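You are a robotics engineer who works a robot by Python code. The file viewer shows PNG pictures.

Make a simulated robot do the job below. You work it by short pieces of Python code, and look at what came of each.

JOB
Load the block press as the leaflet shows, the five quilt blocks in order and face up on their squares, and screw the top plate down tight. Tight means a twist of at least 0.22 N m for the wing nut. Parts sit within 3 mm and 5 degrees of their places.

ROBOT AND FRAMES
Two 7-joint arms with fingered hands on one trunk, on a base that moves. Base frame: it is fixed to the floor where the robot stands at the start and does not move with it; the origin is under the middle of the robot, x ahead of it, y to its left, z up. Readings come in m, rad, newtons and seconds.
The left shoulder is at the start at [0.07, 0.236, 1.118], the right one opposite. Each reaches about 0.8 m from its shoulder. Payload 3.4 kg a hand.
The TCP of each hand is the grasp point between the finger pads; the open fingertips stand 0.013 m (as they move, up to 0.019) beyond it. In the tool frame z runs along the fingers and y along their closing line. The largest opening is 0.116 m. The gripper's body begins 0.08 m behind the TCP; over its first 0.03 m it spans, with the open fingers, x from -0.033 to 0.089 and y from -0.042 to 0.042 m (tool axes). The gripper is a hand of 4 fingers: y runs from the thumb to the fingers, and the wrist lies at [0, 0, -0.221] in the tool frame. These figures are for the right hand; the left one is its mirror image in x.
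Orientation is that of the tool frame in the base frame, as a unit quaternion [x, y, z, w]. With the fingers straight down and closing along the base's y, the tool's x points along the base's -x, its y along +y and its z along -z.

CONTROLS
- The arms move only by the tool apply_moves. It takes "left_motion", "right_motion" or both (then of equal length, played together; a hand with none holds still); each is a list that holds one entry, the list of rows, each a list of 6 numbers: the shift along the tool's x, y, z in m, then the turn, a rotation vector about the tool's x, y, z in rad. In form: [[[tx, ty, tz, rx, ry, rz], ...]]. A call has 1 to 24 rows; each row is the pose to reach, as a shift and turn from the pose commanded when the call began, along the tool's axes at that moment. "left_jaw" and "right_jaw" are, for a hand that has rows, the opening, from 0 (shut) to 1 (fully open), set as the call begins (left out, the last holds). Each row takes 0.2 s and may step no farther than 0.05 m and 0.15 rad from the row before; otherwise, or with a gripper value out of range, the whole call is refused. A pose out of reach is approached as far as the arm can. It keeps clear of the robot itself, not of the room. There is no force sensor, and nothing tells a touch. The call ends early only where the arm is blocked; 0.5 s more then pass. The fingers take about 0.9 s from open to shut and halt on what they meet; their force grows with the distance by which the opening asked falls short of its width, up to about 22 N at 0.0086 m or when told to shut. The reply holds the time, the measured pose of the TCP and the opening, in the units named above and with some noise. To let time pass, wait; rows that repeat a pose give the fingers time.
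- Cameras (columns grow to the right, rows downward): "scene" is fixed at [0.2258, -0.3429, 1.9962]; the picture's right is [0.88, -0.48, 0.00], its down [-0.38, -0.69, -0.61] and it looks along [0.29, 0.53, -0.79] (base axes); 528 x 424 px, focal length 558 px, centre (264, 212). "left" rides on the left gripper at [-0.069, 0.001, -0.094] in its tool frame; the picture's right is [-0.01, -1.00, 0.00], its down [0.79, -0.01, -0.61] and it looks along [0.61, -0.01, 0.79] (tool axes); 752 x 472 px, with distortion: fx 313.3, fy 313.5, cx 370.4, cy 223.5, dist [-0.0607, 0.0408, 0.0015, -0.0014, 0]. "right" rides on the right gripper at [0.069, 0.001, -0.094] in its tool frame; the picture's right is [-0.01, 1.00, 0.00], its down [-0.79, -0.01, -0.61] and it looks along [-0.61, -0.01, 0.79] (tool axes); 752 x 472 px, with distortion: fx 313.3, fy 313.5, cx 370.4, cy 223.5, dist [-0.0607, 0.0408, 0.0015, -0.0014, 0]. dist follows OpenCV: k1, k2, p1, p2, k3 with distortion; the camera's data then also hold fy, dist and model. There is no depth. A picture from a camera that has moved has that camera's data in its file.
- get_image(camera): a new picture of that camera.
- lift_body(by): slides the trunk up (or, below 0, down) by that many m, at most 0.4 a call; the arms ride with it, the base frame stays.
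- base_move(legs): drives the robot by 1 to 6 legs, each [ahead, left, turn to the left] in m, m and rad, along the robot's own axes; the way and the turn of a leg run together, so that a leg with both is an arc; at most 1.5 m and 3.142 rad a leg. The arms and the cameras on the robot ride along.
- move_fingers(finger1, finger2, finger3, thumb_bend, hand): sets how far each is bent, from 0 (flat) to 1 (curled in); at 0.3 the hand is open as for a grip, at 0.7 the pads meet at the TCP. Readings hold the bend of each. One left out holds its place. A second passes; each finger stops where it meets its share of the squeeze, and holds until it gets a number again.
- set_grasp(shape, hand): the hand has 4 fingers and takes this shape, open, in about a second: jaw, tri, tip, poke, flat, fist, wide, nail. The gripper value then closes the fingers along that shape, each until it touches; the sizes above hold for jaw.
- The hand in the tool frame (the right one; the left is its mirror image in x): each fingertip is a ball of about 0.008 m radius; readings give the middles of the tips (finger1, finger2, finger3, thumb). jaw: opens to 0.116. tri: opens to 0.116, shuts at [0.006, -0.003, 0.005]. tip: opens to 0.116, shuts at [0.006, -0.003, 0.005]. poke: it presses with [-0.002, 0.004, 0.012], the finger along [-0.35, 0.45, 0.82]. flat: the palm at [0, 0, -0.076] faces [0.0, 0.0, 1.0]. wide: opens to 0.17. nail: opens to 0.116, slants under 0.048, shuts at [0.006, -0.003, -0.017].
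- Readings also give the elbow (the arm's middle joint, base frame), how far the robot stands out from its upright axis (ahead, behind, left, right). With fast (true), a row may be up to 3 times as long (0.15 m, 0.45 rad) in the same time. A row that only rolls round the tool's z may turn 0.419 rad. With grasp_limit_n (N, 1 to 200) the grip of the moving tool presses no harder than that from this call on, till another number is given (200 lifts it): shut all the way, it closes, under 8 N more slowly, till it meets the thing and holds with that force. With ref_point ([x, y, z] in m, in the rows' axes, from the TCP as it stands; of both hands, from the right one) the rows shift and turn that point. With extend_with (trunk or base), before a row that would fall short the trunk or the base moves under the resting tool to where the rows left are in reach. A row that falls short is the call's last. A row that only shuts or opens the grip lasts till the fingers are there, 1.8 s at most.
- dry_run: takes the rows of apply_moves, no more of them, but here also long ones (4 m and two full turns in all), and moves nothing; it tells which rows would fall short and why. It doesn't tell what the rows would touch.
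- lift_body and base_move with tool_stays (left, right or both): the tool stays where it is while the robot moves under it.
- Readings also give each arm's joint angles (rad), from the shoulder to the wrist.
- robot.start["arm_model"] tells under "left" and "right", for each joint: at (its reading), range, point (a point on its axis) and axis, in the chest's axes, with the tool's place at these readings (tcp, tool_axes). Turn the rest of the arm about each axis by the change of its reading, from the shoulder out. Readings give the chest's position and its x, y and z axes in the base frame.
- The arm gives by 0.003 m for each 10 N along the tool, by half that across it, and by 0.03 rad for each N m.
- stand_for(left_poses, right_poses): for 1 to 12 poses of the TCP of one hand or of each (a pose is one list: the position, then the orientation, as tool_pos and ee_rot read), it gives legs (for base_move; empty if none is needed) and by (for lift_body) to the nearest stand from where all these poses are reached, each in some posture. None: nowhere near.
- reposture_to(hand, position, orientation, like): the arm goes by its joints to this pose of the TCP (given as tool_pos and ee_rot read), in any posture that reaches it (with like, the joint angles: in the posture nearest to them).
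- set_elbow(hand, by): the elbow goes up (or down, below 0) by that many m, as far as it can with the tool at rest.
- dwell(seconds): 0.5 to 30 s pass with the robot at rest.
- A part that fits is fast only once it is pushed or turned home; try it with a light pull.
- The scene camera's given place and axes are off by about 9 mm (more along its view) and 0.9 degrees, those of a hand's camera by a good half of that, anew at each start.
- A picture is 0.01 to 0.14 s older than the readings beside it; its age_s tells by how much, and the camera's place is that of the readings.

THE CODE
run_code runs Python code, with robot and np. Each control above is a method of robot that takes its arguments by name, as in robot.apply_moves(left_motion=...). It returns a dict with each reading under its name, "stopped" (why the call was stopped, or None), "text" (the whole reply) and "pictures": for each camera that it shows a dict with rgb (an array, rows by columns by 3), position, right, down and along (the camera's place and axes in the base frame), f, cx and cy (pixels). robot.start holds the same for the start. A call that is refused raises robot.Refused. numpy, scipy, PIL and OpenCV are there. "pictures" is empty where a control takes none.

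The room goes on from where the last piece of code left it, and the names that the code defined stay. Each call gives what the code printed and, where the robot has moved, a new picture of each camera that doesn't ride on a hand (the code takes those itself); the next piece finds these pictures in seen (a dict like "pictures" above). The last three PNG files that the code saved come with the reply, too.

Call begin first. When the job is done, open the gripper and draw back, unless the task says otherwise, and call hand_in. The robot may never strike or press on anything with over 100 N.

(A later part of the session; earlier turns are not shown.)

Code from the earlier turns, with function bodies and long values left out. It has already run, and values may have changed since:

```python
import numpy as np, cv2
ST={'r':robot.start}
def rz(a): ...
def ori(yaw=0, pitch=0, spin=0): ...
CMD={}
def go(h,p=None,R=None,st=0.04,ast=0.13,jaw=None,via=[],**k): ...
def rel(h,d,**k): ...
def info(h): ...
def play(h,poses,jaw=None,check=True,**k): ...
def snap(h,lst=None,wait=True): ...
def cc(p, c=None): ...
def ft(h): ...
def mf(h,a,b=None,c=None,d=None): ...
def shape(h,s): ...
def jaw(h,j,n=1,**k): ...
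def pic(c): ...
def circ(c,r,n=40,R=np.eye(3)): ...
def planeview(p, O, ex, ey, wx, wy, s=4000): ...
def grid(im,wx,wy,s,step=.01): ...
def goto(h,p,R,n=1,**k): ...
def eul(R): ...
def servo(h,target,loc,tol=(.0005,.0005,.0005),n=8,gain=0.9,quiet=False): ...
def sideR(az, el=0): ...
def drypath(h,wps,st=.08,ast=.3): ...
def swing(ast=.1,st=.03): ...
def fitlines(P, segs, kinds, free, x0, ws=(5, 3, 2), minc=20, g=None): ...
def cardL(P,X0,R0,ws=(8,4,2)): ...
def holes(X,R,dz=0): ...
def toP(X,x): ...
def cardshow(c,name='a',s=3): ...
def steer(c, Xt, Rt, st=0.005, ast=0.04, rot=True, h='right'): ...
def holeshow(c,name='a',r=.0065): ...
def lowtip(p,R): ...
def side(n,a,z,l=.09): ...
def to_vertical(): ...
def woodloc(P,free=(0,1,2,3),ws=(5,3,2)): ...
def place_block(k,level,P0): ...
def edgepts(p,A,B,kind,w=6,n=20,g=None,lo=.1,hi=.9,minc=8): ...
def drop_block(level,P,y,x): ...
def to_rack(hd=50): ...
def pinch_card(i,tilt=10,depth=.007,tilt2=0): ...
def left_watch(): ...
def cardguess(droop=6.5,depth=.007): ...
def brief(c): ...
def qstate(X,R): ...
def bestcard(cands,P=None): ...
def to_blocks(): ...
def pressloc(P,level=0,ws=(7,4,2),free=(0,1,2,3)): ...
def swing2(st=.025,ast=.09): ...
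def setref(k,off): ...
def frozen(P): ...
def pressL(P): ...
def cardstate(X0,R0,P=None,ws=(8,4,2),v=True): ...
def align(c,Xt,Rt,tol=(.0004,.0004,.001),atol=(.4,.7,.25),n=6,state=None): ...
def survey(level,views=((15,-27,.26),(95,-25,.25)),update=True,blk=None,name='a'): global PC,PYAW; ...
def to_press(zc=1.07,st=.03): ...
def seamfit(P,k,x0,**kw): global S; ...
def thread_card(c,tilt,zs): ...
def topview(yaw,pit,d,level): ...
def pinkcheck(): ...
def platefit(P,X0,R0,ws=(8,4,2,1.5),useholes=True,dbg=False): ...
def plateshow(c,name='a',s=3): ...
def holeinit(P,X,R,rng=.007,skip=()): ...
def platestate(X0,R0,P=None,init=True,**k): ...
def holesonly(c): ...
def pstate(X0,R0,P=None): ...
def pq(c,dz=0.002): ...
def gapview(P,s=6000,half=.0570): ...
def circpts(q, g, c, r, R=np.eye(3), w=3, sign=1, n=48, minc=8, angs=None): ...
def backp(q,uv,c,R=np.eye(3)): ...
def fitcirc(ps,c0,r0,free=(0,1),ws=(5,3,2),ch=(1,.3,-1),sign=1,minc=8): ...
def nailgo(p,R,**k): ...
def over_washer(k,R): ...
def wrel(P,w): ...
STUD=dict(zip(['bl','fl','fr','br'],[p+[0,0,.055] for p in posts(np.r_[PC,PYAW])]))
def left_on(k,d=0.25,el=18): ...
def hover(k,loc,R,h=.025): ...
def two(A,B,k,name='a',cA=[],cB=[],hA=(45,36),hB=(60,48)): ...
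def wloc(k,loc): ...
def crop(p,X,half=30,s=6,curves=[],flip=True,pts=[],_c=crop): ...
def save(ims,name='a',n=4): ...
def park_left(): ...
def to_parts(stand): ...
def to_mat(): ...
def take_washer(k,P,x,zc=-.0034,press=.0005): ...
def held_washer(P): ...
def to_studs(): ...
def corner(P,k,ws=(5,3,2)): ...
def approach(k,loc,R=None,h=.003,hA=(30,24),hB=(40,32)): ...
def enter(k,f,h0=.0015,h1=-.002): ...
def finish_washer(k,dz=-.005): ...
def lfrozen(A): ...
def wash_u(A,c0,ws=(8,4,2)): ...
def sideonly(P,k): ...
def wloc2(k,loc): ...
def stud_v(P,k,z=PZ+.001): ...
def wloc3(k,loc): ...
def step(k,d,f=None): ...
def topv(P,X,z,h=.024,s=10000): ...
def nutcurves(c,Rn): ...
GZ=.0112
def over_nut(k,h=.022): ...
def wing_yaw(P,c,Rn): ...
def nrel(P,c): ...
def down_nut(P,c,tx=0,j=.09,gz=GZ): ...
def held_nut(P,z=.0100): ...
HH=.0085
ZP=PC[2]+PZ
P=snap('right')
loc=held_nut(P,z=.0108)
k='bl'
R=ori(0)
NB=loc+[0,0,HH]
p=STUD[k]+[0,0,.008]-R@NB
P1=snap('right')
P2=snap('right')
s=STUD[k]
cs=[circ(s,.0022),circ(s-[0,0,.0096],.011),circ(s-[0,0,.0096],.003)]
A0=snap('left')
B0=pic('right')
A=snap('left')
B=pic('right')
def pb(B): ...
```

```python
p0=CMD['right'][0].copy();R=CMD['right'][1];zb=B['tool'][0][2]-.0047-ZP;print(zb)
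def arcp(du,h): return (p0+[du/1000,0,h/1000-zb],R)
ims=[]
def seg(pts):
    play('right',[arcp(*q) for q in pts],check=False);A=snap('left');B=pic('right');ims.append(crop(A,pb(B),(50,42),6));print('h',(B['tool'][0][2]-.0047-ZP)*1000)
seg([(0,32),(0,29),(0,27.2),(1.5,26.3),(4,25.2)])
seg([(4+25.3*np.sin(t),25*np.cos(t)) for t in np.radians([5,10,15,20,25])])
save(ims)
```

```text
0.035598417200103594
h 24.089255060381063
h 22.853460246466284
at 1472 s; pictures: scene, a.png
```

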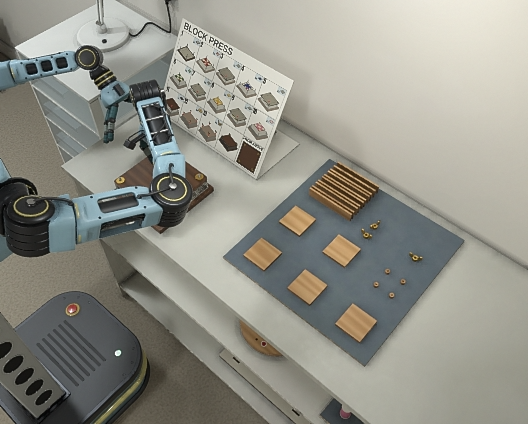

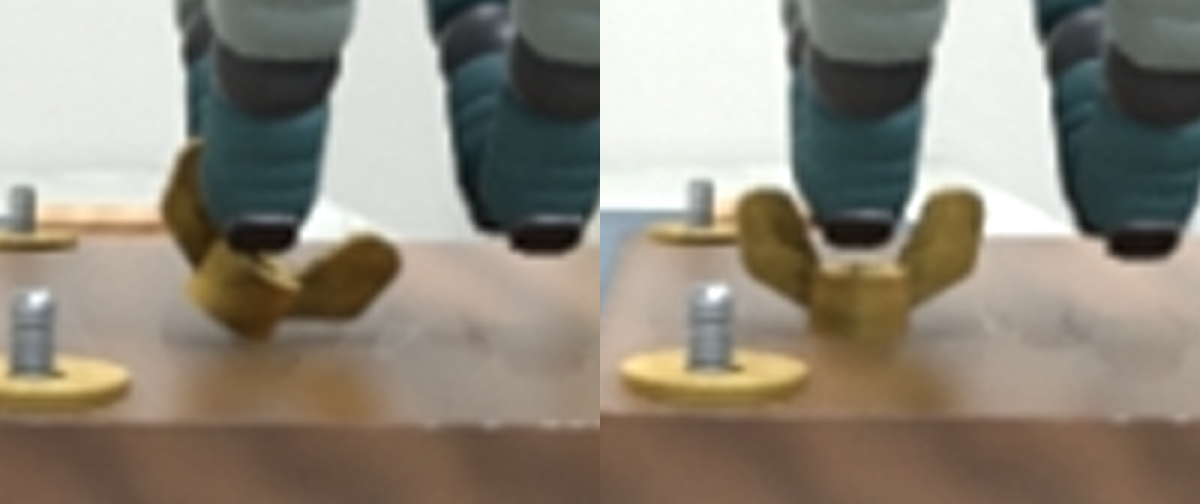

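```python
rel('right',(0,0,.022),st=.006,check=False);shape('right','jaw');jaw('right',.12,grasp_limit_n=200)
c0=np.array([.70,.507,ZP+HH]);goto('right',c0+[0,0,GZ+.024],ori(0),st=.015);P=snap('right')
x,e,n=fitcirc([P],c0,.0071,ws=(14,8,4,2),ch=(1,1,0));print(x,e,n);c=x[:3];nrel(P,c)
s=STUD[k];cs=[circ(s,.0022),circ(s-[0,0,.0096],.011),circ(s-[0,0,.0096],.003)]
save([crop(P,c,(130,110),4,nutcurves(c,rz(0))+cs)])
```

```text
[0.7001 0.5068 0.8517 0.0071] 0.07 [43]
  hub in tool [ 0.   -0.65 36.09] by size [-0.79 -0.63 37.76] 0.03 [43] wing yaw [3.36 0.47] cmd-meas z -0.9
at 1479 s; pictures: scene, a.png
```

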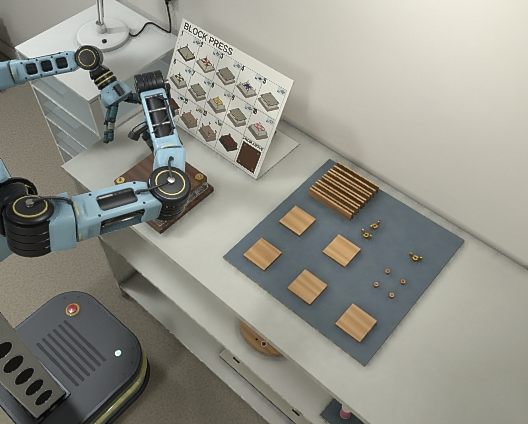

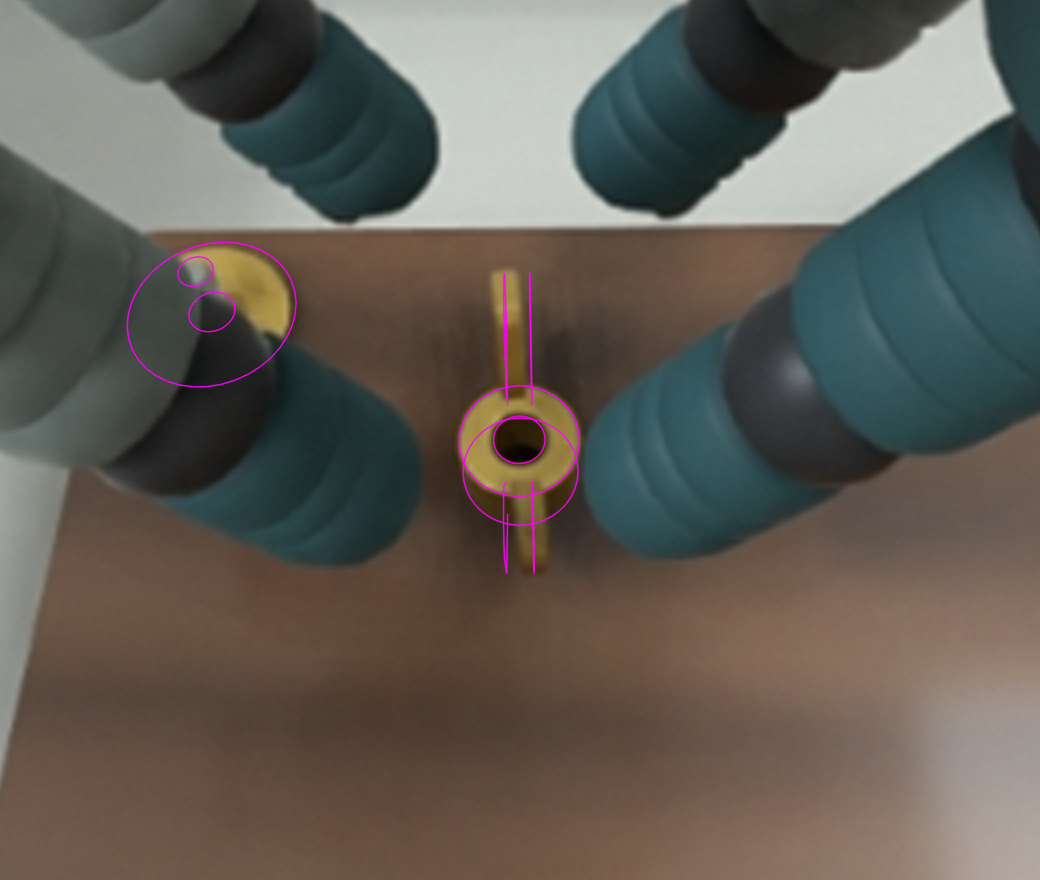

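```python
def see_stud(k,yaw=0,h=.012):
    R=ori(yaw);s=STUD[k];p=s+[0,0,.0195+h];q=CMD['right'][0]
    go('right',p,R,via=[((q[0],q[1],max(q[2],p[2])),None)],st=.02);goto('right',p,R);P=snap('right')
    w,e,n=fitcirc([P],s-[0,0,.0096],.011,ws=(6,3,2));
    cs=[circ(s,.0022),circ(w[:3],.011),circ(s-[0,0,.0096],.003)];print('washer - model',((w[:2]-s[:2])*1000).round(2),e,n)
    return P,crop(P,s-[0,0,.005],(36,36),10,cs)
jaw('right',.2)
Pa,i1=see_stud(k,0);Pb,i2=see_stud(k,90);A=pic('left')
save([i1,i2])
print(STUD[k]);info('right')
```

```text
washer - model [-0.97 -0.18] 0.06 [48]
washer - model [-1.41  2.19] 0.04 [48]
[0.7217 0.547  0.8552]
right pos [0.7214 0.5482 0.8868] err [-0.3216  1.1775  0.1   ] roterr [-0.19 -0.13 -0.3 ] gap 0.0242 q [1.386, 0.278, -1.363, 1.309, 1.353, -1.67, -2.128] elb [0.534 0.305 1.085] chest 1.13
at 1487 s; pictures: scene, a.png
```

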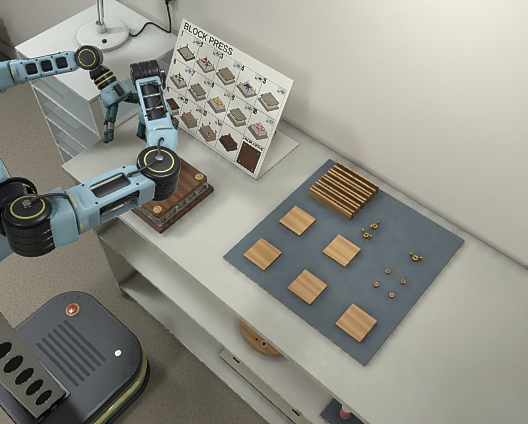

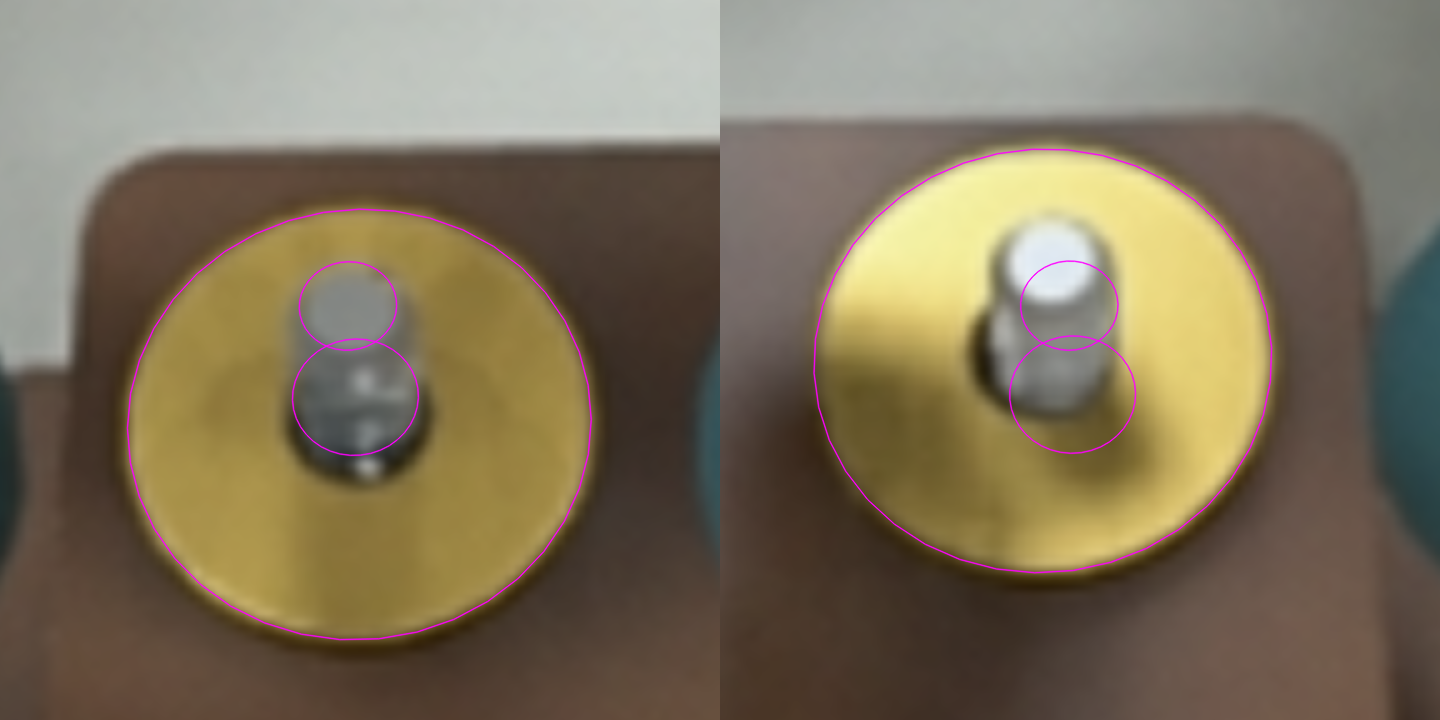

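```python
def yawof(R): return np.degrees(np.arctan2(-R[1,0],-R[0,0]))
def roll(deg,dz=0,step=22,h='right',**kw):
    # deg>0: counter-clockwise from above
    p0,R0=CMD[h];n=int(np.ceil(abs(deg)/(step if dz==0 else min(step,8.4))))
    ps=[(p0+[0,0,dz*i/n],R0@rz(-deg*i/n)) for i in range(1,n+1)]
    return play(h,ps,check=False,**kw)
obs=[];roll(30)
for i in range(8):
    P=snap('right');w,e,n=fitcirc([P],STUD[k]-[0,0,.0096],.011,ws=(8,4,2));tp,tR=P['tool'];a=tR.T@(w[:3]-tp);obs.append((yawof(tR),a,tp,w[:3]))
    print(round(yawof(tR),1),(a*1000).round(2),((tp-STUD[k])*1000).round(2),e,ST['r']['right_joint angles'],(tR[:2,2]*57.3).round(2))
    if i<7: roll(-43)
```

```text
119.9 [-1.84  0.7  41.23] [ 0.32 -0.65 31.62] 0.05 [1.396, 0.276, -1.377, 1.3, 1.367, -1.665, -2.658] [-0.09 -0.1 ]
76.9 [-0.18  0.9  42.04] [ 0.33  0.65 32.44] 0.04 [1.4, 0.271, -1.367, 1.297, 1.367, -1.677, -1.908] [-0.15 -0.22]
33.9 [-0.73  0.63 40.82] [-0.56 -0.18 31.22] 0.03 [1.365, 0.269, -1.326, 1.302, 1.326, -1.698, -1.161] [-0.16 -0.21]
-9.1 [ 0.07  1.33 42.48] [-0.25 -0.61 32.88] 0.09 [1.323, 0.262, -1.262, 1.309, 1.271, -1.735, -0.421] [ 0.02 -0.07]
-52.0 [ 0.53  0.99 42.85] [-0.64 -1.27 33.25] 0.04 [1.288, 0.25, -1.213, 1.306, 1.227, -1.765, 0.318] [-0.26 -0.12]
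-95.1 [ 0.35 -0.19 41.43] [-1.54  0.03 31.83] 0.05 [1.255, 0.236, -1.162, 1.309, 1.175, -1.794, 1.061] [ 0.02 -0.19]
-138.0 [-1.03 -1.02 42.14] [-0.09  0.93 32.54] 0.03 [1.203, 0.202, -1.077, 1.299, 1.087, -1.848, 1.782] [-0.03 -0.35]
178.9 [-1.4  -0.8  42.11] [-0.17  0.37 32.51] 0.04 [1.147, 0.176, -0.998, 1.302, 1.005, -1.887, 2.506] [-0.02 -0.17]
at 1499 s; pictures: scene
```

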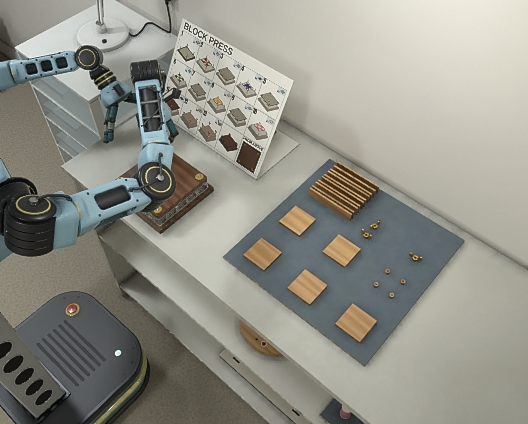

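```python
roll(185);goto('right',c+[0,0,GZ+.022],ori(4),st=.015);P=snap('right');P,c=down_nut(P,c,tx=0)
mf('right',.70);P1=snap('right');ft('right');nrel(P1,c)
rel('right',(0,0,.022),st=.008,check=False);P2=snap('right');A2=pic('left');loc=held_nut(P2,z=GZ);ft('right')
save([crop(A2,c+[0,0,.022],(45,40),8),crop(P2,P2['tool'][0]+P2['tool'][1]@[.0,0,.008],(67,80),4)],'a',3)
```

```text
hub in tool [ 0.65 -0.03 32.46] by size [ 0.12 -0.01 33.57] 0.03 [43] wing yaw [1.37 0.01] cmd-meas z 0.7
  hub in tool [ 0.95  0.1  15.59] by size [ 0.85  0.1  15.78] 0.02 [45] wing yaw [ 1.68 -0.44] cmd-meas z -0.2
  hub in tool [ 0.07 -1.26 10.89] by size [ 0.28 -1.26 10.53] 0.03 [45] wing yaw [ 2.72 -0.36] cmd-meas z 0.7
  hub in tool [-0.55  0.53 11.13] by size [-0.63  0.53 11.26] 0.03 [45] wing yaw [ 1.91 -0.51] cmd-meas z 0.9
  hub in tool [-0.57  0.42 11.18] by size [-0.61  0.42 11.25] 0.02 [44] wing yaw [ 1.93 -0.5 ] cmd-meas z 0.8
  hub in tool [ 0.49  0.44 11.42] by size [ 0.4   0.44 11.58] 0.03 [44] wing yaw [ 2.04 -0.51] cmd-meas z 0.5
jaw gap 0.0112 bend [0.67, 0.67, 0.66, 0.66] [[19.3, 12.8, 3.3], [-19.0, 13.1, 5.2], [-18.7, -13.6, 4.4], [18.1, -12.5, 3.7]]
fingers gap 0.0013 bend [0.7, 0.7, 0.7, 0.68] [[19.1, 8.3, 4.0], [-19.0, 7.6, 5.9], [-18.6, -8.8, 4.1], [19.3, -8.7, 2.1]]
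  hub in tool [ 0.69 -0.7  11.52] by size [ 0.52 -0.7  11.83] 0.12 [44] wing yaw [1.37 0.34] cmd-meas z 0.5
nut in hand [ 1.05 -0.81 11.2 ] 40 0.05 wing [1.39 0.43]
fingers gap 0.0013 bend [0.7, 0.7, 0.7, 0.68] [[19.1, 8.3, 4.0], [-19.0, 7.6, 5.9], [-18.6, -8.8, 4.1], [19.3, -8.7, 2.1]]
at 1514 s; pictures: scene, a.png
```

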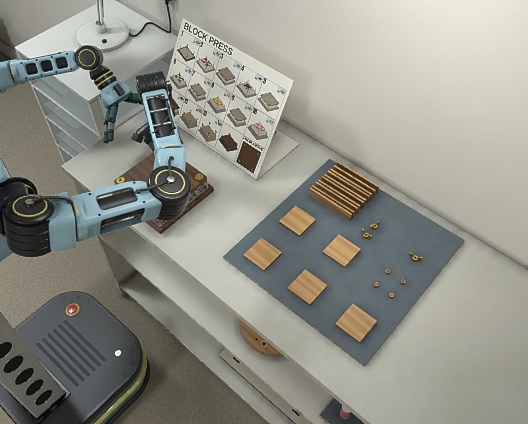

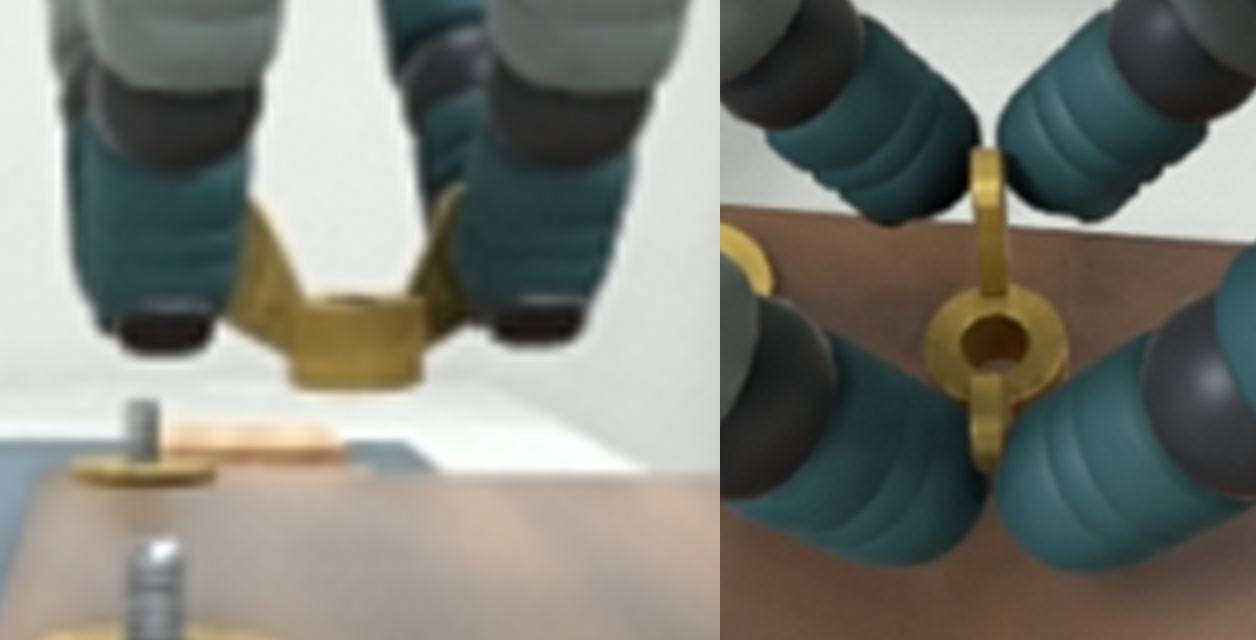

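```python
def softgrip():
    for b in (.68,.69,.70): mf('right',b)
def regrip(c,h=.022):
    rel('right',(0,0,-h),st=.008,check=False);shape('right','jaw');jaw('right',.10,grasp_limit_n=200);rel('right',(0,0,.005),check=False);P=snap('right')
    x,e,n=fitcirc([P],c,.0071,ws=(10,6,3,2),ch=(1,1,0));return grip(P,x[:3],h)
def grip(P,c,h=.022):
    P,c=down_nut(P,c,tx=-.0002);softgrip();P1=snap('right');ft('right');nrel(P1,c)
    rel('right',(0,0,h),st=.008,check=False);P2=snap('right');A2=pic('left');loc=held_nut(P2,z=GZ)
    save([crop(A2,c+[0,0,h],(45,40),8),crop(P2,P2['tool'][0]+P2['tool'][1]@[.0,0,.008],(67,80),4)],'a',3);return c,loc
c,loc=regrip(c)
```

```text
hub in tool [-4.15 -1.46 15.97] by size [-4.18 -1.46 16.03] 0.02 [42] wing yaw [3.99 0.02] cmd-meas z 1.0
  hub in tool [ 1.1   0.09 14.89] by size [ 0.6   0.11 15.79] 0.02 [44] wing yaw [ 0.22 -0.59] cmd-meas z 1.3
  hub in tool [ 0.75  1.   10.74] by size [ 0.04  1.04 11.95] 0.04 [45] wing yaw [ 0.32 -0.68] cmd-meas z 1.9
  hub in tool [ 0.98 -0.42 10.53] by size [ 0.24 -0.39 11.79] 0.02 [45] wing yaw [ 0.75 -0.72] cmd-meas z 2.0
  hub in tool [-0.18 -0.82 10.02] by size [-0.78 -0.8  11.03] 0.03 [45] wing yaw [ 1.06 -0.57] cmd-meas z 2.5
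  hub in tool [ 0.31 -0.13 10.62] by size [-0.7  -0.09 12.37] 0.03 [44] wing yaw [ 0.49 -0.67] cmd-meas z 2.5
jaw gap 0.0109 bend [0.66, 0.67, 0.66, 0.66] [[18.9, 13.9, 5.4], [-19.5, 13.4, 4.8], [-18.9, -13.9, 5.1], [17.6, -12.6, 4.3]]
fingers gap 0.0008 bend [0.71, 0.7, 0.7, 0.67] [[19.4, 7.6, 3.5], [-18.6, 7.0, 5.2], [-18.7, -8.4, 5.4], [18.8, -8.5, 2.7]]
  hub in tool [ 0.2  -1.08 10.51] by size [-0.84 -1.07 12.32] 0.09 [46] wing yaw [1.85 0.49] cmd-meas z 2.6
nut in hand [ 0.05 -1.15 11.2 ] 40 0.04 wing [1.86 0.57]
at 1531 s; pictures: scene, a.png
```

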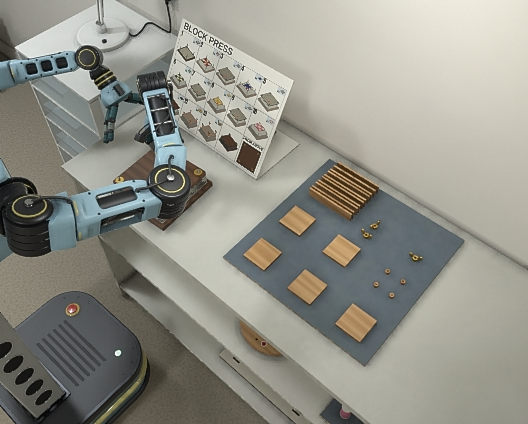

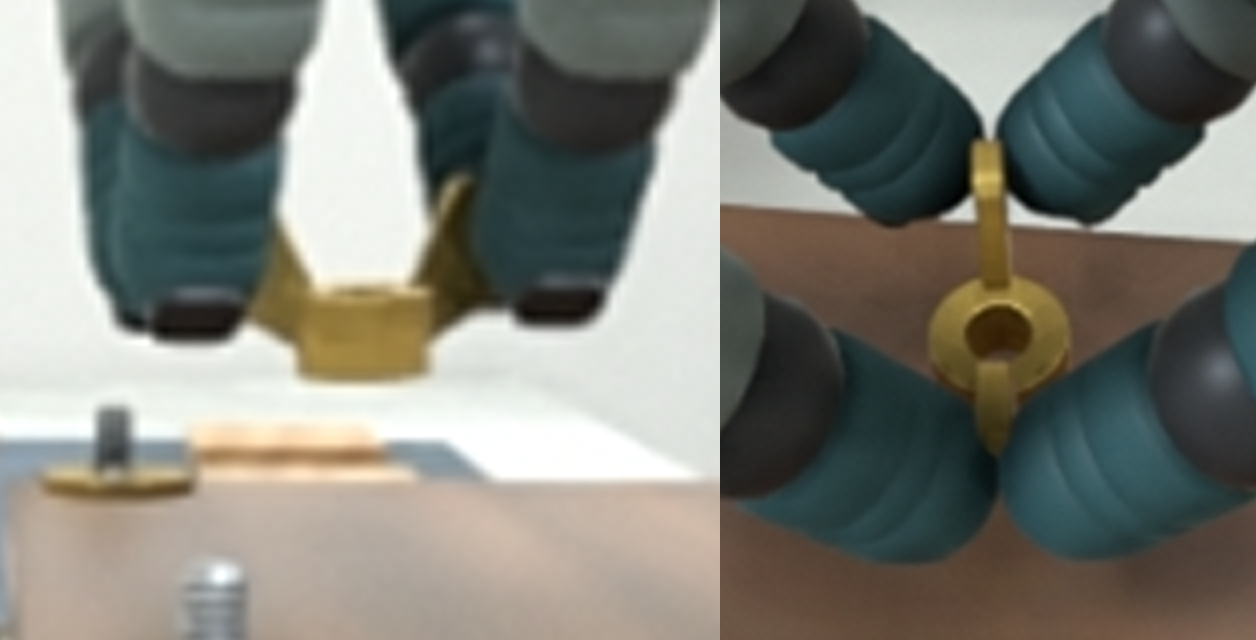

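```python
rel('right',(0,0,-.022-.0015),st=.006,check=False);P1=snap('right');nrel(P1,c);ft('right')
rel('right',(0,0,.0235),st=.008,check=False);P2=snap('right');A2=pic('left');loc=held_nut(P2,z=.010);ft('right')
roll(90-yawof(CMD['right'][1]));A3=snap('left');P3=pic('right');held_nut(P3,z=.010)
save([crop(A2,c+[0,0,.022],(45,40),7),crop(A3,c+[0,0,.022],(45,40),7),crop(P2,P2['tool'][0]+P2['tool'][1]@[.0,0,.008],(60,70),4)],'a',3)
```

```text
hub in tool [ 0.07 -1.1  10.58] by size [-0.82 -1.09 12.06] 0.08 [46] wing yaw [1.74 0.47] cmd-meas z 1.1
fingers gap 0.0008 bend [0.71, 0.7, 0.7, 0.67] [[19.4, 7.6, 3.5], [-18.6, 7.0, 5.2], [-18.8, -9.7, 5.4], [18.8, -8.5, 2.7]]
nut in hand [ 0.8  -1.23 10.  ] 40 0.03 wing [1.68 0.61]
fingers gap 0.0008 bend [0.71, 0.7, 0.7, 0.67] [[19.4, 7.6, 3.5], [-18.6, 7.0, 5.2], [-18.8, -9.7, 5.4], [18.8, -8.5, 2.7]]
nut in hand [ 0.93 -1.39 10.  ] 38 0.09 wing [1.4  0.87]
at 1536 s; pictures: scene, a.png
```

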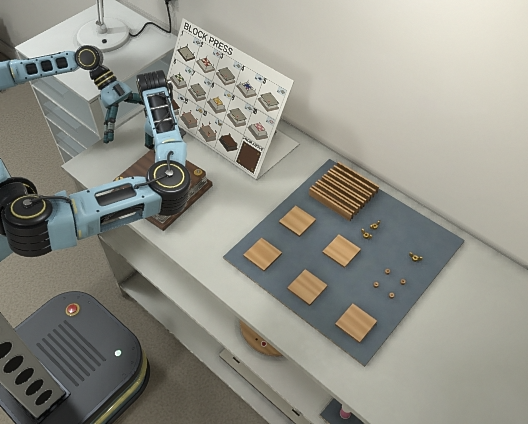

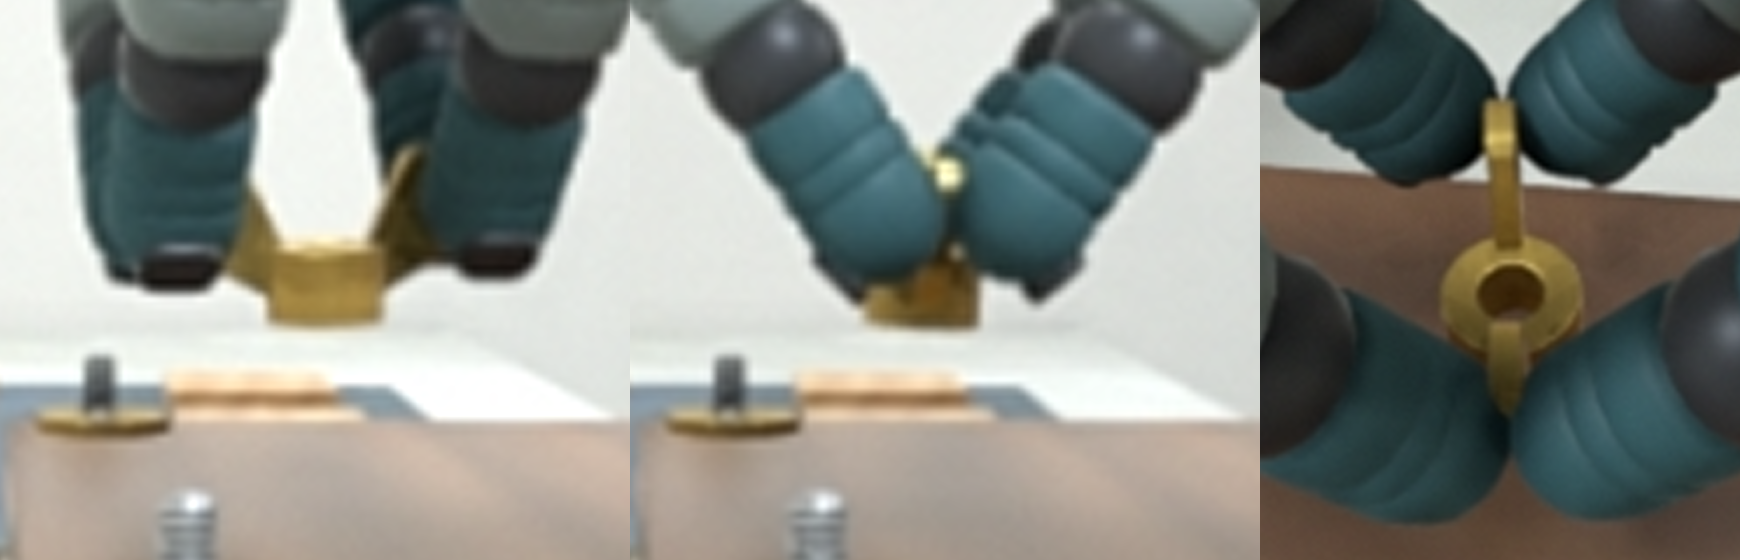

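```python
def side(A,X,hw=.013,z0=-.008,z1=.012,s=30000,lines=[]):
    q=cc(A);d=np.array(X)-q['position'];d[2]=0;d/=np.linalg.norm(d);ex=np.cross(d,[0,0,1])
    im=planeview(A,X,ex,(0,0,-1),(-hw,hw),(-z1,-z0),s)
    for x in np.arange(-int(hw*1000),int(hw*1000)+1):
        for z in np.arange(int(z0*1000),int(z1*1000)+1):
            if (x%5==0 and z%1==0) or (z%5==0): cv2.circle(im,(int((x/1000+hw)*s),int((z1-z/1000)*s)),2 if (x==0 or z==0) else 1,(255,0,255),-1)
    return im
rel('right',(0,0,-.022-.003),st=.006,check=False);P1=snap('right');A1=pic('left');print(P1['tool'][0][2]-ZP);held_nut(P1,z=.009);ft('right')
rel('right',(0,0,.025),st=.008,check=False);P2=snap('right');A2=pic('left');loc=held_nut(P2,z=.009);ft('right')
def hubb(P,z=.0185): return P['tool'][0]+P['tool'][1]@[0,0,z]
save([side(A3,hubb(P3),s=20000),side(A1,hubb(P1),s=20000),side(A2,hubb(P2),s=20000)],'a',3)
```

```text
0.01805464265470691
nut in hand [ 0.63 -1.03  9.  ] 40 0.06 wing [1.12 0.27]
fingers gap 0.0008 bend [0.71, 0.7, 0.7, 0.67] [[19.4, 7.6, 3.5], [-18.6, 7.0, 5.2], [-18.8, -9.7, 5.4], [18.8, -8.5, 2.7]]
nut in hand [ 1.07 -1.38  9.  ] 38 0.13 wing [1.29 0.81]
fingers gap 0.0008 bend [0.71, 0.7, 0.7, 0.67] [[19.4, 7.6, 3.5], [-18.6, 7.0, 5.2], [-18.8, -9.7, 5.4], [18.9, -9.5, 2.3]]
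at 1539 s; pictures: scene, a.png
```

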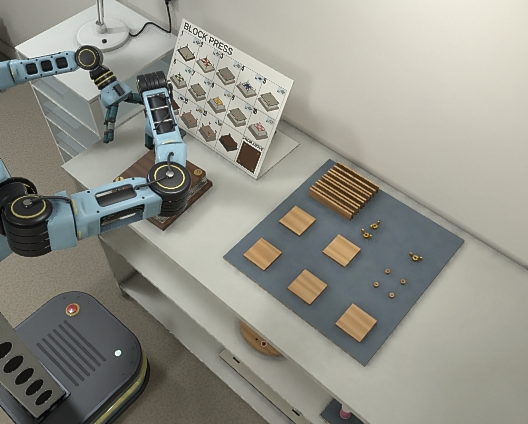

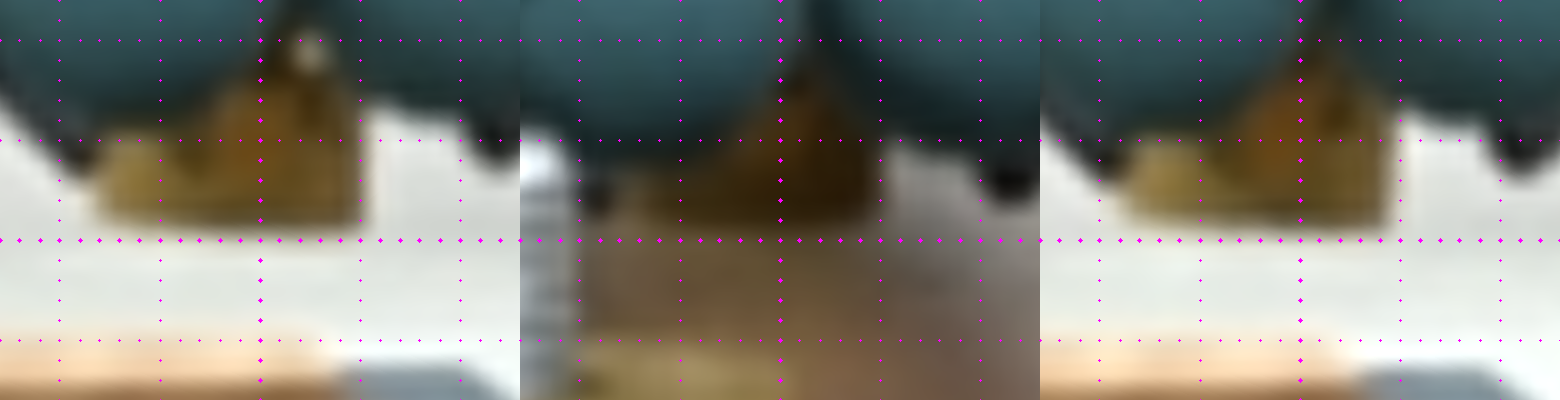

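```python
roll(-90);P=snap('right');loc=held_nut(P,z=.0098)
NB=np.array([loc[0],loc[1]-.0004,.0183]);R=ori(0);k='bl';S=STUD[k]+[-.0005,0,0]
p=S+[0,0,.003]-R@NB
go('right',p+[0,0,.004],R,via=[((CMD['right'][0][0],CMD['right'][0][1],p[2]+.006),None)],st=.01);goto('right',p,R)
def nloc(P): return P['tool'][0]+P['tool'][1]@NB-S
B,d=servo('right',(0,0,.003),nloc,tol=(.0006,.0004,.0008),n=4,gain=.8);A=pic('left');held_nut(B,z=.0098)
save([side(A,STUD[k],z0=-.012,z1=.014,s=26000),crop(B,hubb(B),(60,60),6,[circ(S,.003),circ(S-[0,0,.0096],.011)])])
```

```text
nut in hand [ 0.54 -1.24  9.8 ] 40 0.05 wing [1.17 0.65]
servo 3 [ 0.51  0.41 -0.63]
nut in hand [ 1.93 -1.33  9.8 ] 25 0.11 wing [0.87 0.78]
at 1548 s; pictures: scene, a.png
```

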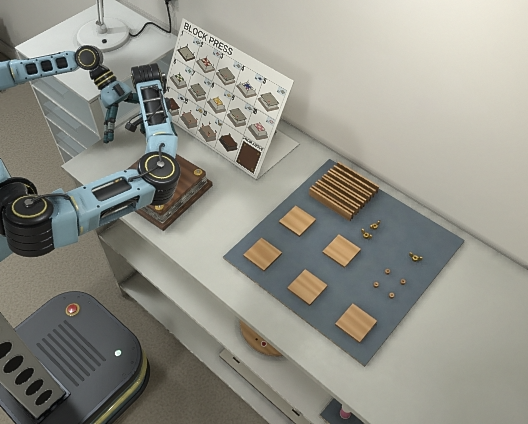

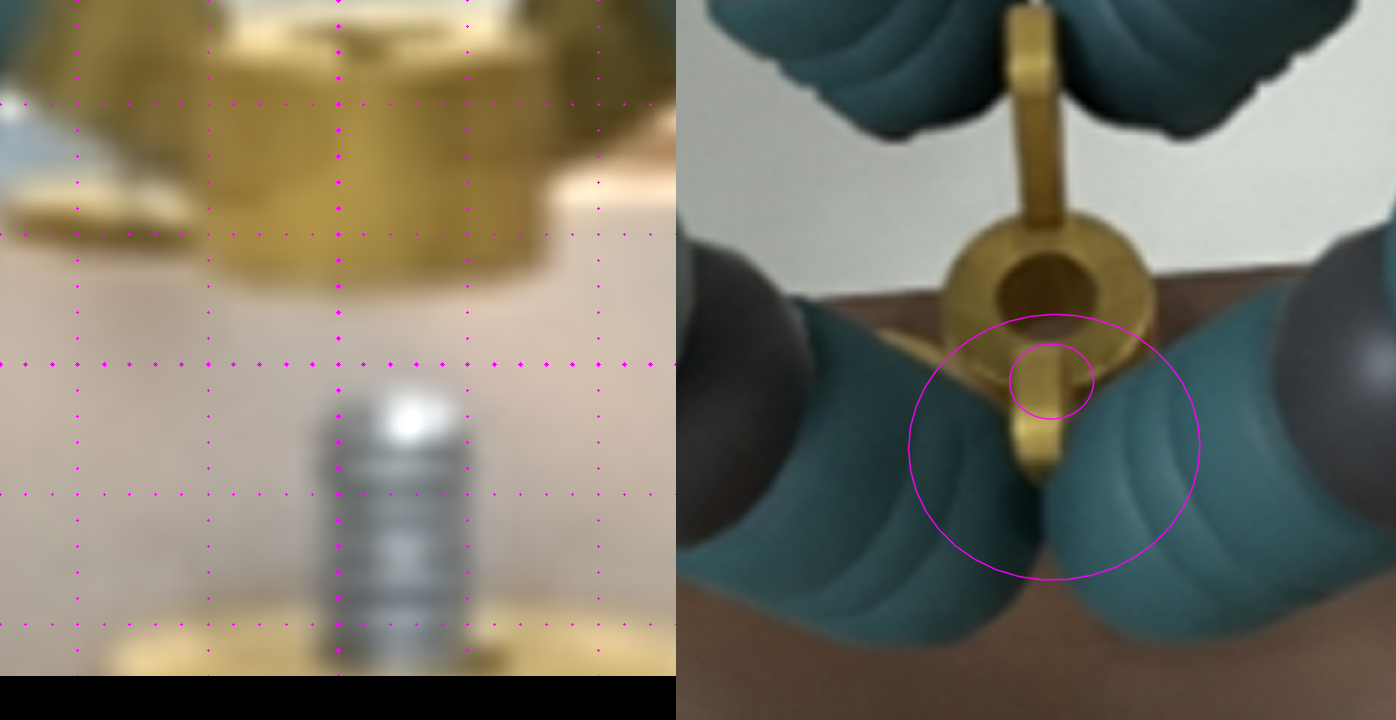

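```python
rel('right',(0,0,.005),check=False);go('right',CMD['right'][0]+[-.012,-.014,0],None,st=.01);P1=snap('right')
s=STUD[k]+[-.002,.003,0]
cs=[circ(s,.0022),circ(s-[0,0,.0096],.011),circ(s-[0,0,.0096],.003)]
wx=(-.02,.02)
save([grid(planeview(P1,STUD[k],(0,-1,0),(-1,0,0),wx,wx,20000),wx,wx,20000,.005),crop(P1,s,(130,100),4,cs)])
```

```text
at 1550 s; pictures: scene, a.png
```

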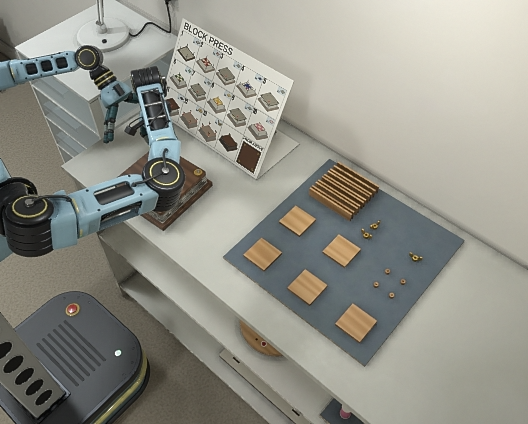

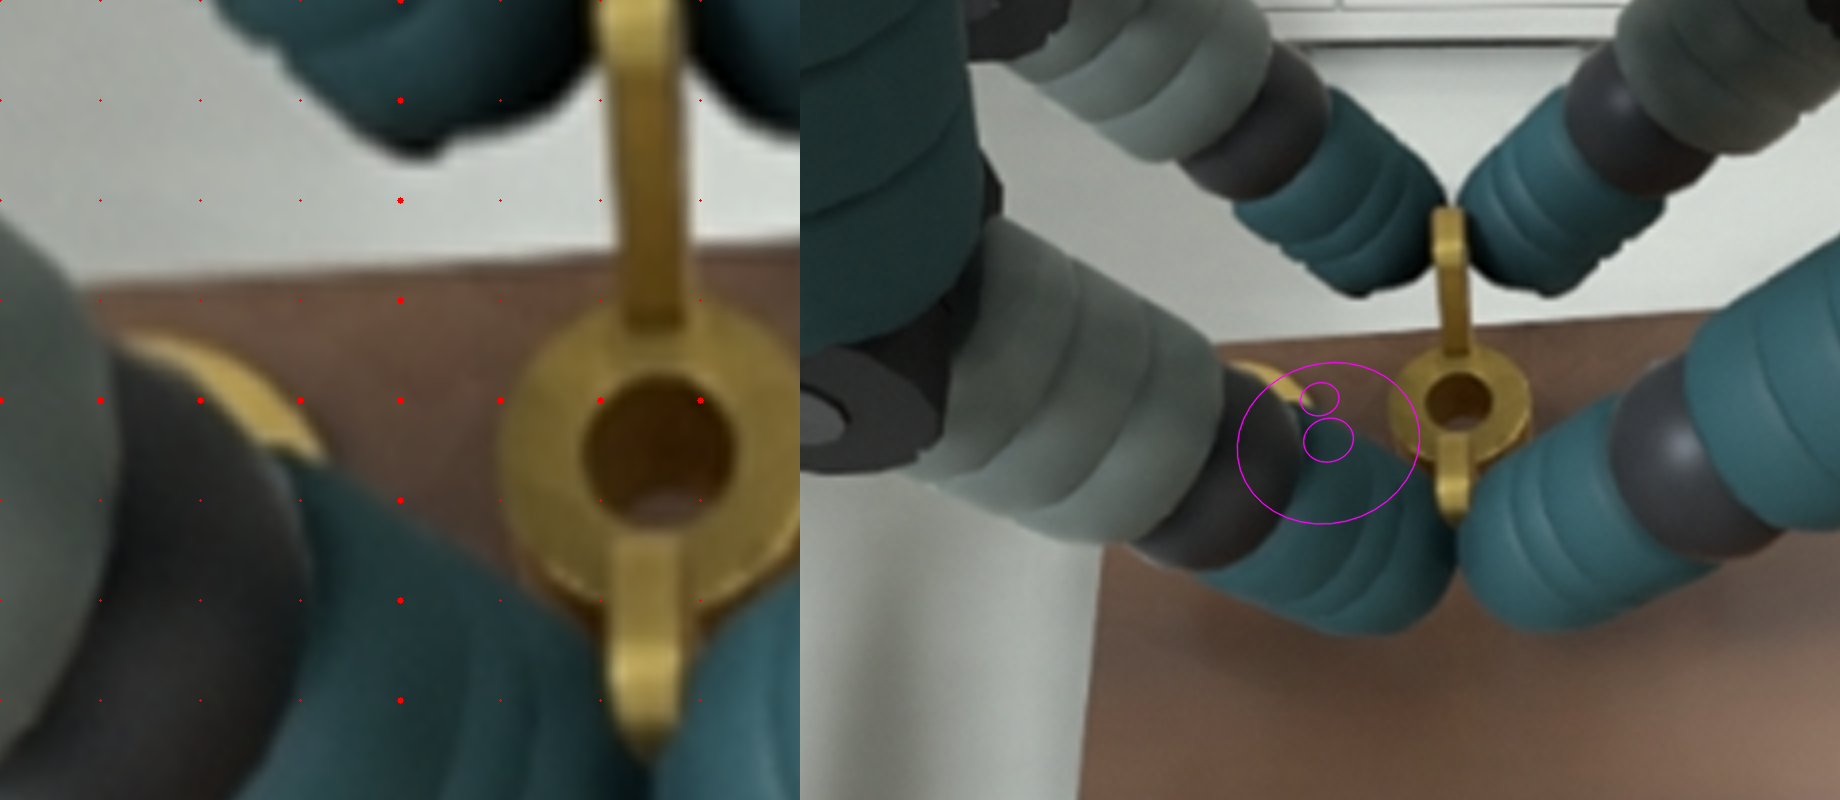

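```python
go('right',CMD['right'][0]+[-.010,.015,0],None,st=.01);P1=snap('right')
s=STUD[k]+[-.002,.015,0]
w,e,n=fitcirc([P1],s-[0,0,.0096],.011,ws=(10,6,3,2));print(w,e,n,(w[:2]-STUD[k][:2])*1000)
s=np.r_[w[:2],s[2]]
cs=[circ(s,.0022),circ(s-[0,0,.0096],.011),circ(s-[0,0,.0096],.003)]
wx=(-.02,.02)
save([grid(planeview(P1,s,(0,-1,0),(-1,0,0),wx,wx,20000),wx,wx,20000,.005),crop(P1,s,(100,100),4,cs)])
```

```text
[0.7198 0.5612 0.8456 0.011 ] 0.12 [33] [-1.9122 14.1823]
at 1551 s; pictures: scene, a.png
```

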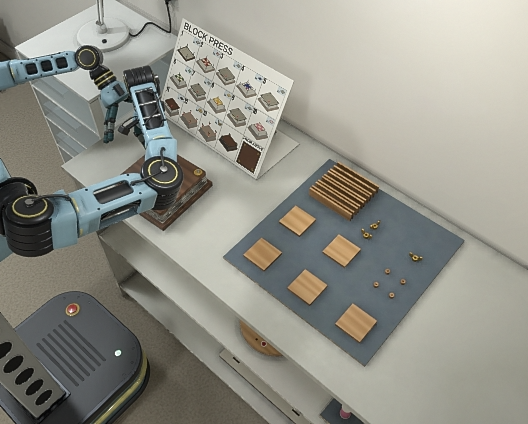

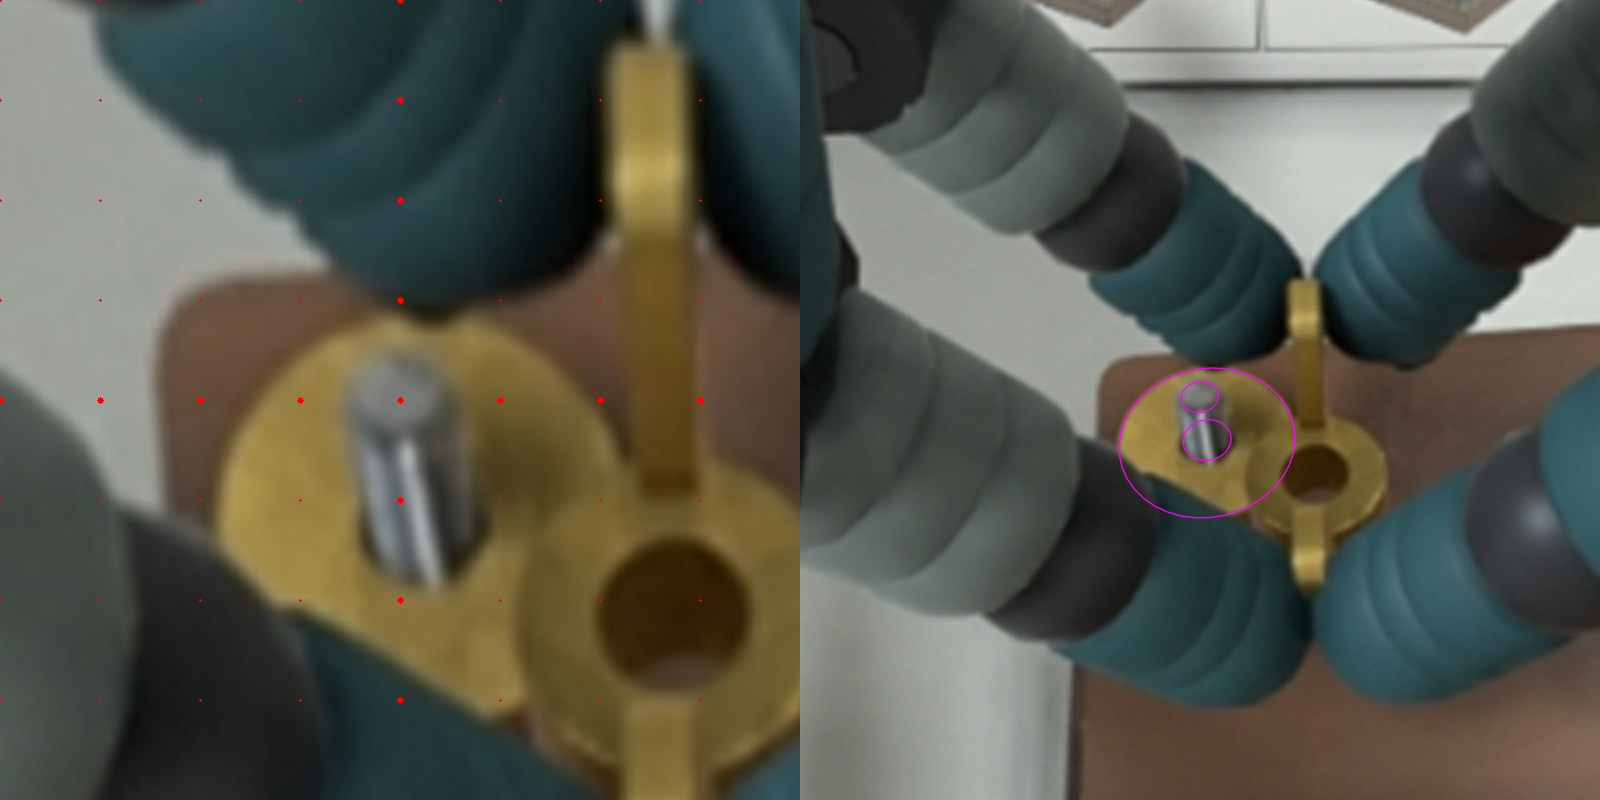

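```python
STUD0={a:b.copy() for a,b in STUD.items()}
STUD[k]=np.array([.7199,.5614,.8552]);S=STUD[k].copy();PREF=P1
p=S+[0,0,.003]-R@NB
go('right',p+[0,0,.004],R,st=.01);goto('right',p,R)
B,d=servo('right',(0,0,.003),nloc,tol=(.0006,.0004,.0008),n=4,gain=.8);A=pic('left')
def look(A,B,k):
    s=STUD[k];wx=(-.02,.02);z=s-[0,0,.012]
    save([side(A,s,z0=-.012,z1=.014,s=26000),grid(planeview(B,z,(0,-1,0),(-1,0,0),wx,wx,16000),wx,wx,16000,.005),grid(planeview(PREF,z,(0,-1,0),(-1,0,0),wx,wx,16000),wx,wx,16000,.005)])
look(A,B,k)
```

```text
servo 0 [ 0.12  0.   -0.73]
at 1554 s; pictures: scene, a.png
```

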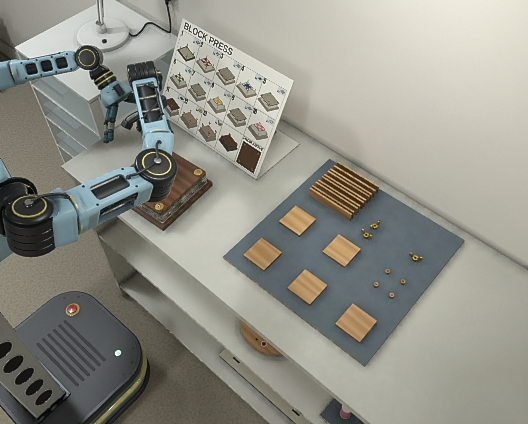

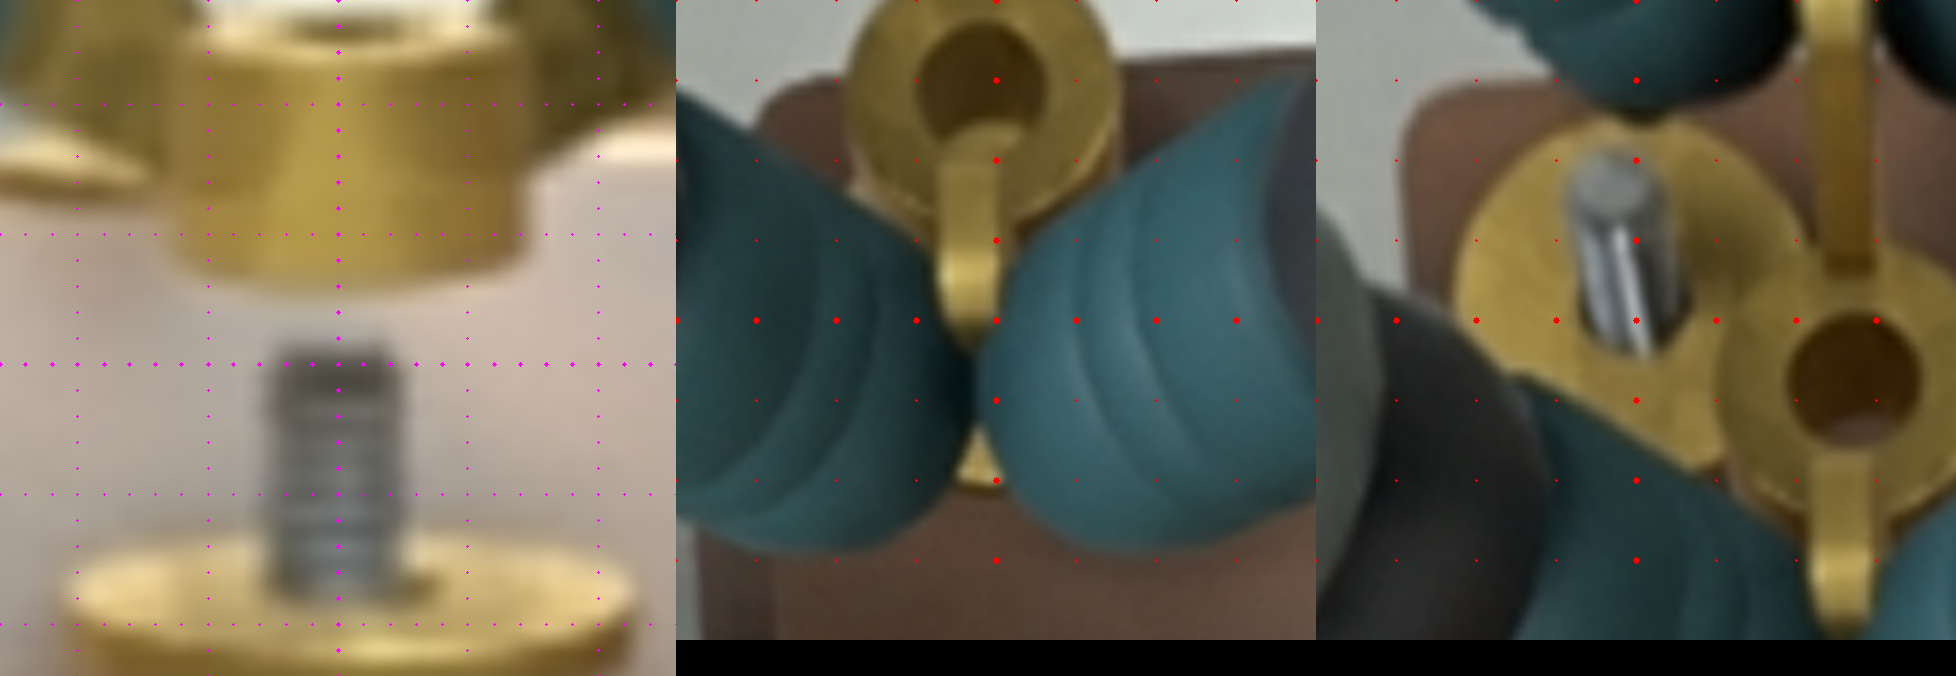

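```python
ims=[]
def sv(txt=''):
    B=snap('right');A=pic('left');ims.append(side(A,STUD[k],z0=-.012,z1=.014,s=18000));print(txt,'pos',(nloc(B)*1000).round(2),'cmd z',round((CMD['right'][0][2]-NB[2]-S[2])*1000,2),'yaw',round(yawof(B['tool'][1]),1));return A,B
rel('right',(.0004,0,-.003),check=False,st=.002);sv()
rel('right',(0,0,-.0015),check=False,st=.002);sv()
rel('right',(0,0,-.0015),check=False,st=.002);A,B=sv();ft('right')
ims.append(crop(B,hubb(B,.012),(45,45),5));save(ims)
```

```text
pos [ 0.74 -0.1   0.44] cmd z 0.0 yaw 0.0
 pos [ 1.47  0.42 -2.17] cmd z -1.5 yaw -0.0
 pos [ 1.71  0.09 -2.63] cmd z -3.0 yaw -0.0
fingers gap 0.0008 bend [0.71, 0.7, 0.69, 0.67] [[19.4, 7.6, 3.5], [-18.6, 7.0, 5.2], [-18.8, -9.7, 5.4], [18.9, -9.5, 2.3]]
at 1557 s; pictures: scene, a.png
```

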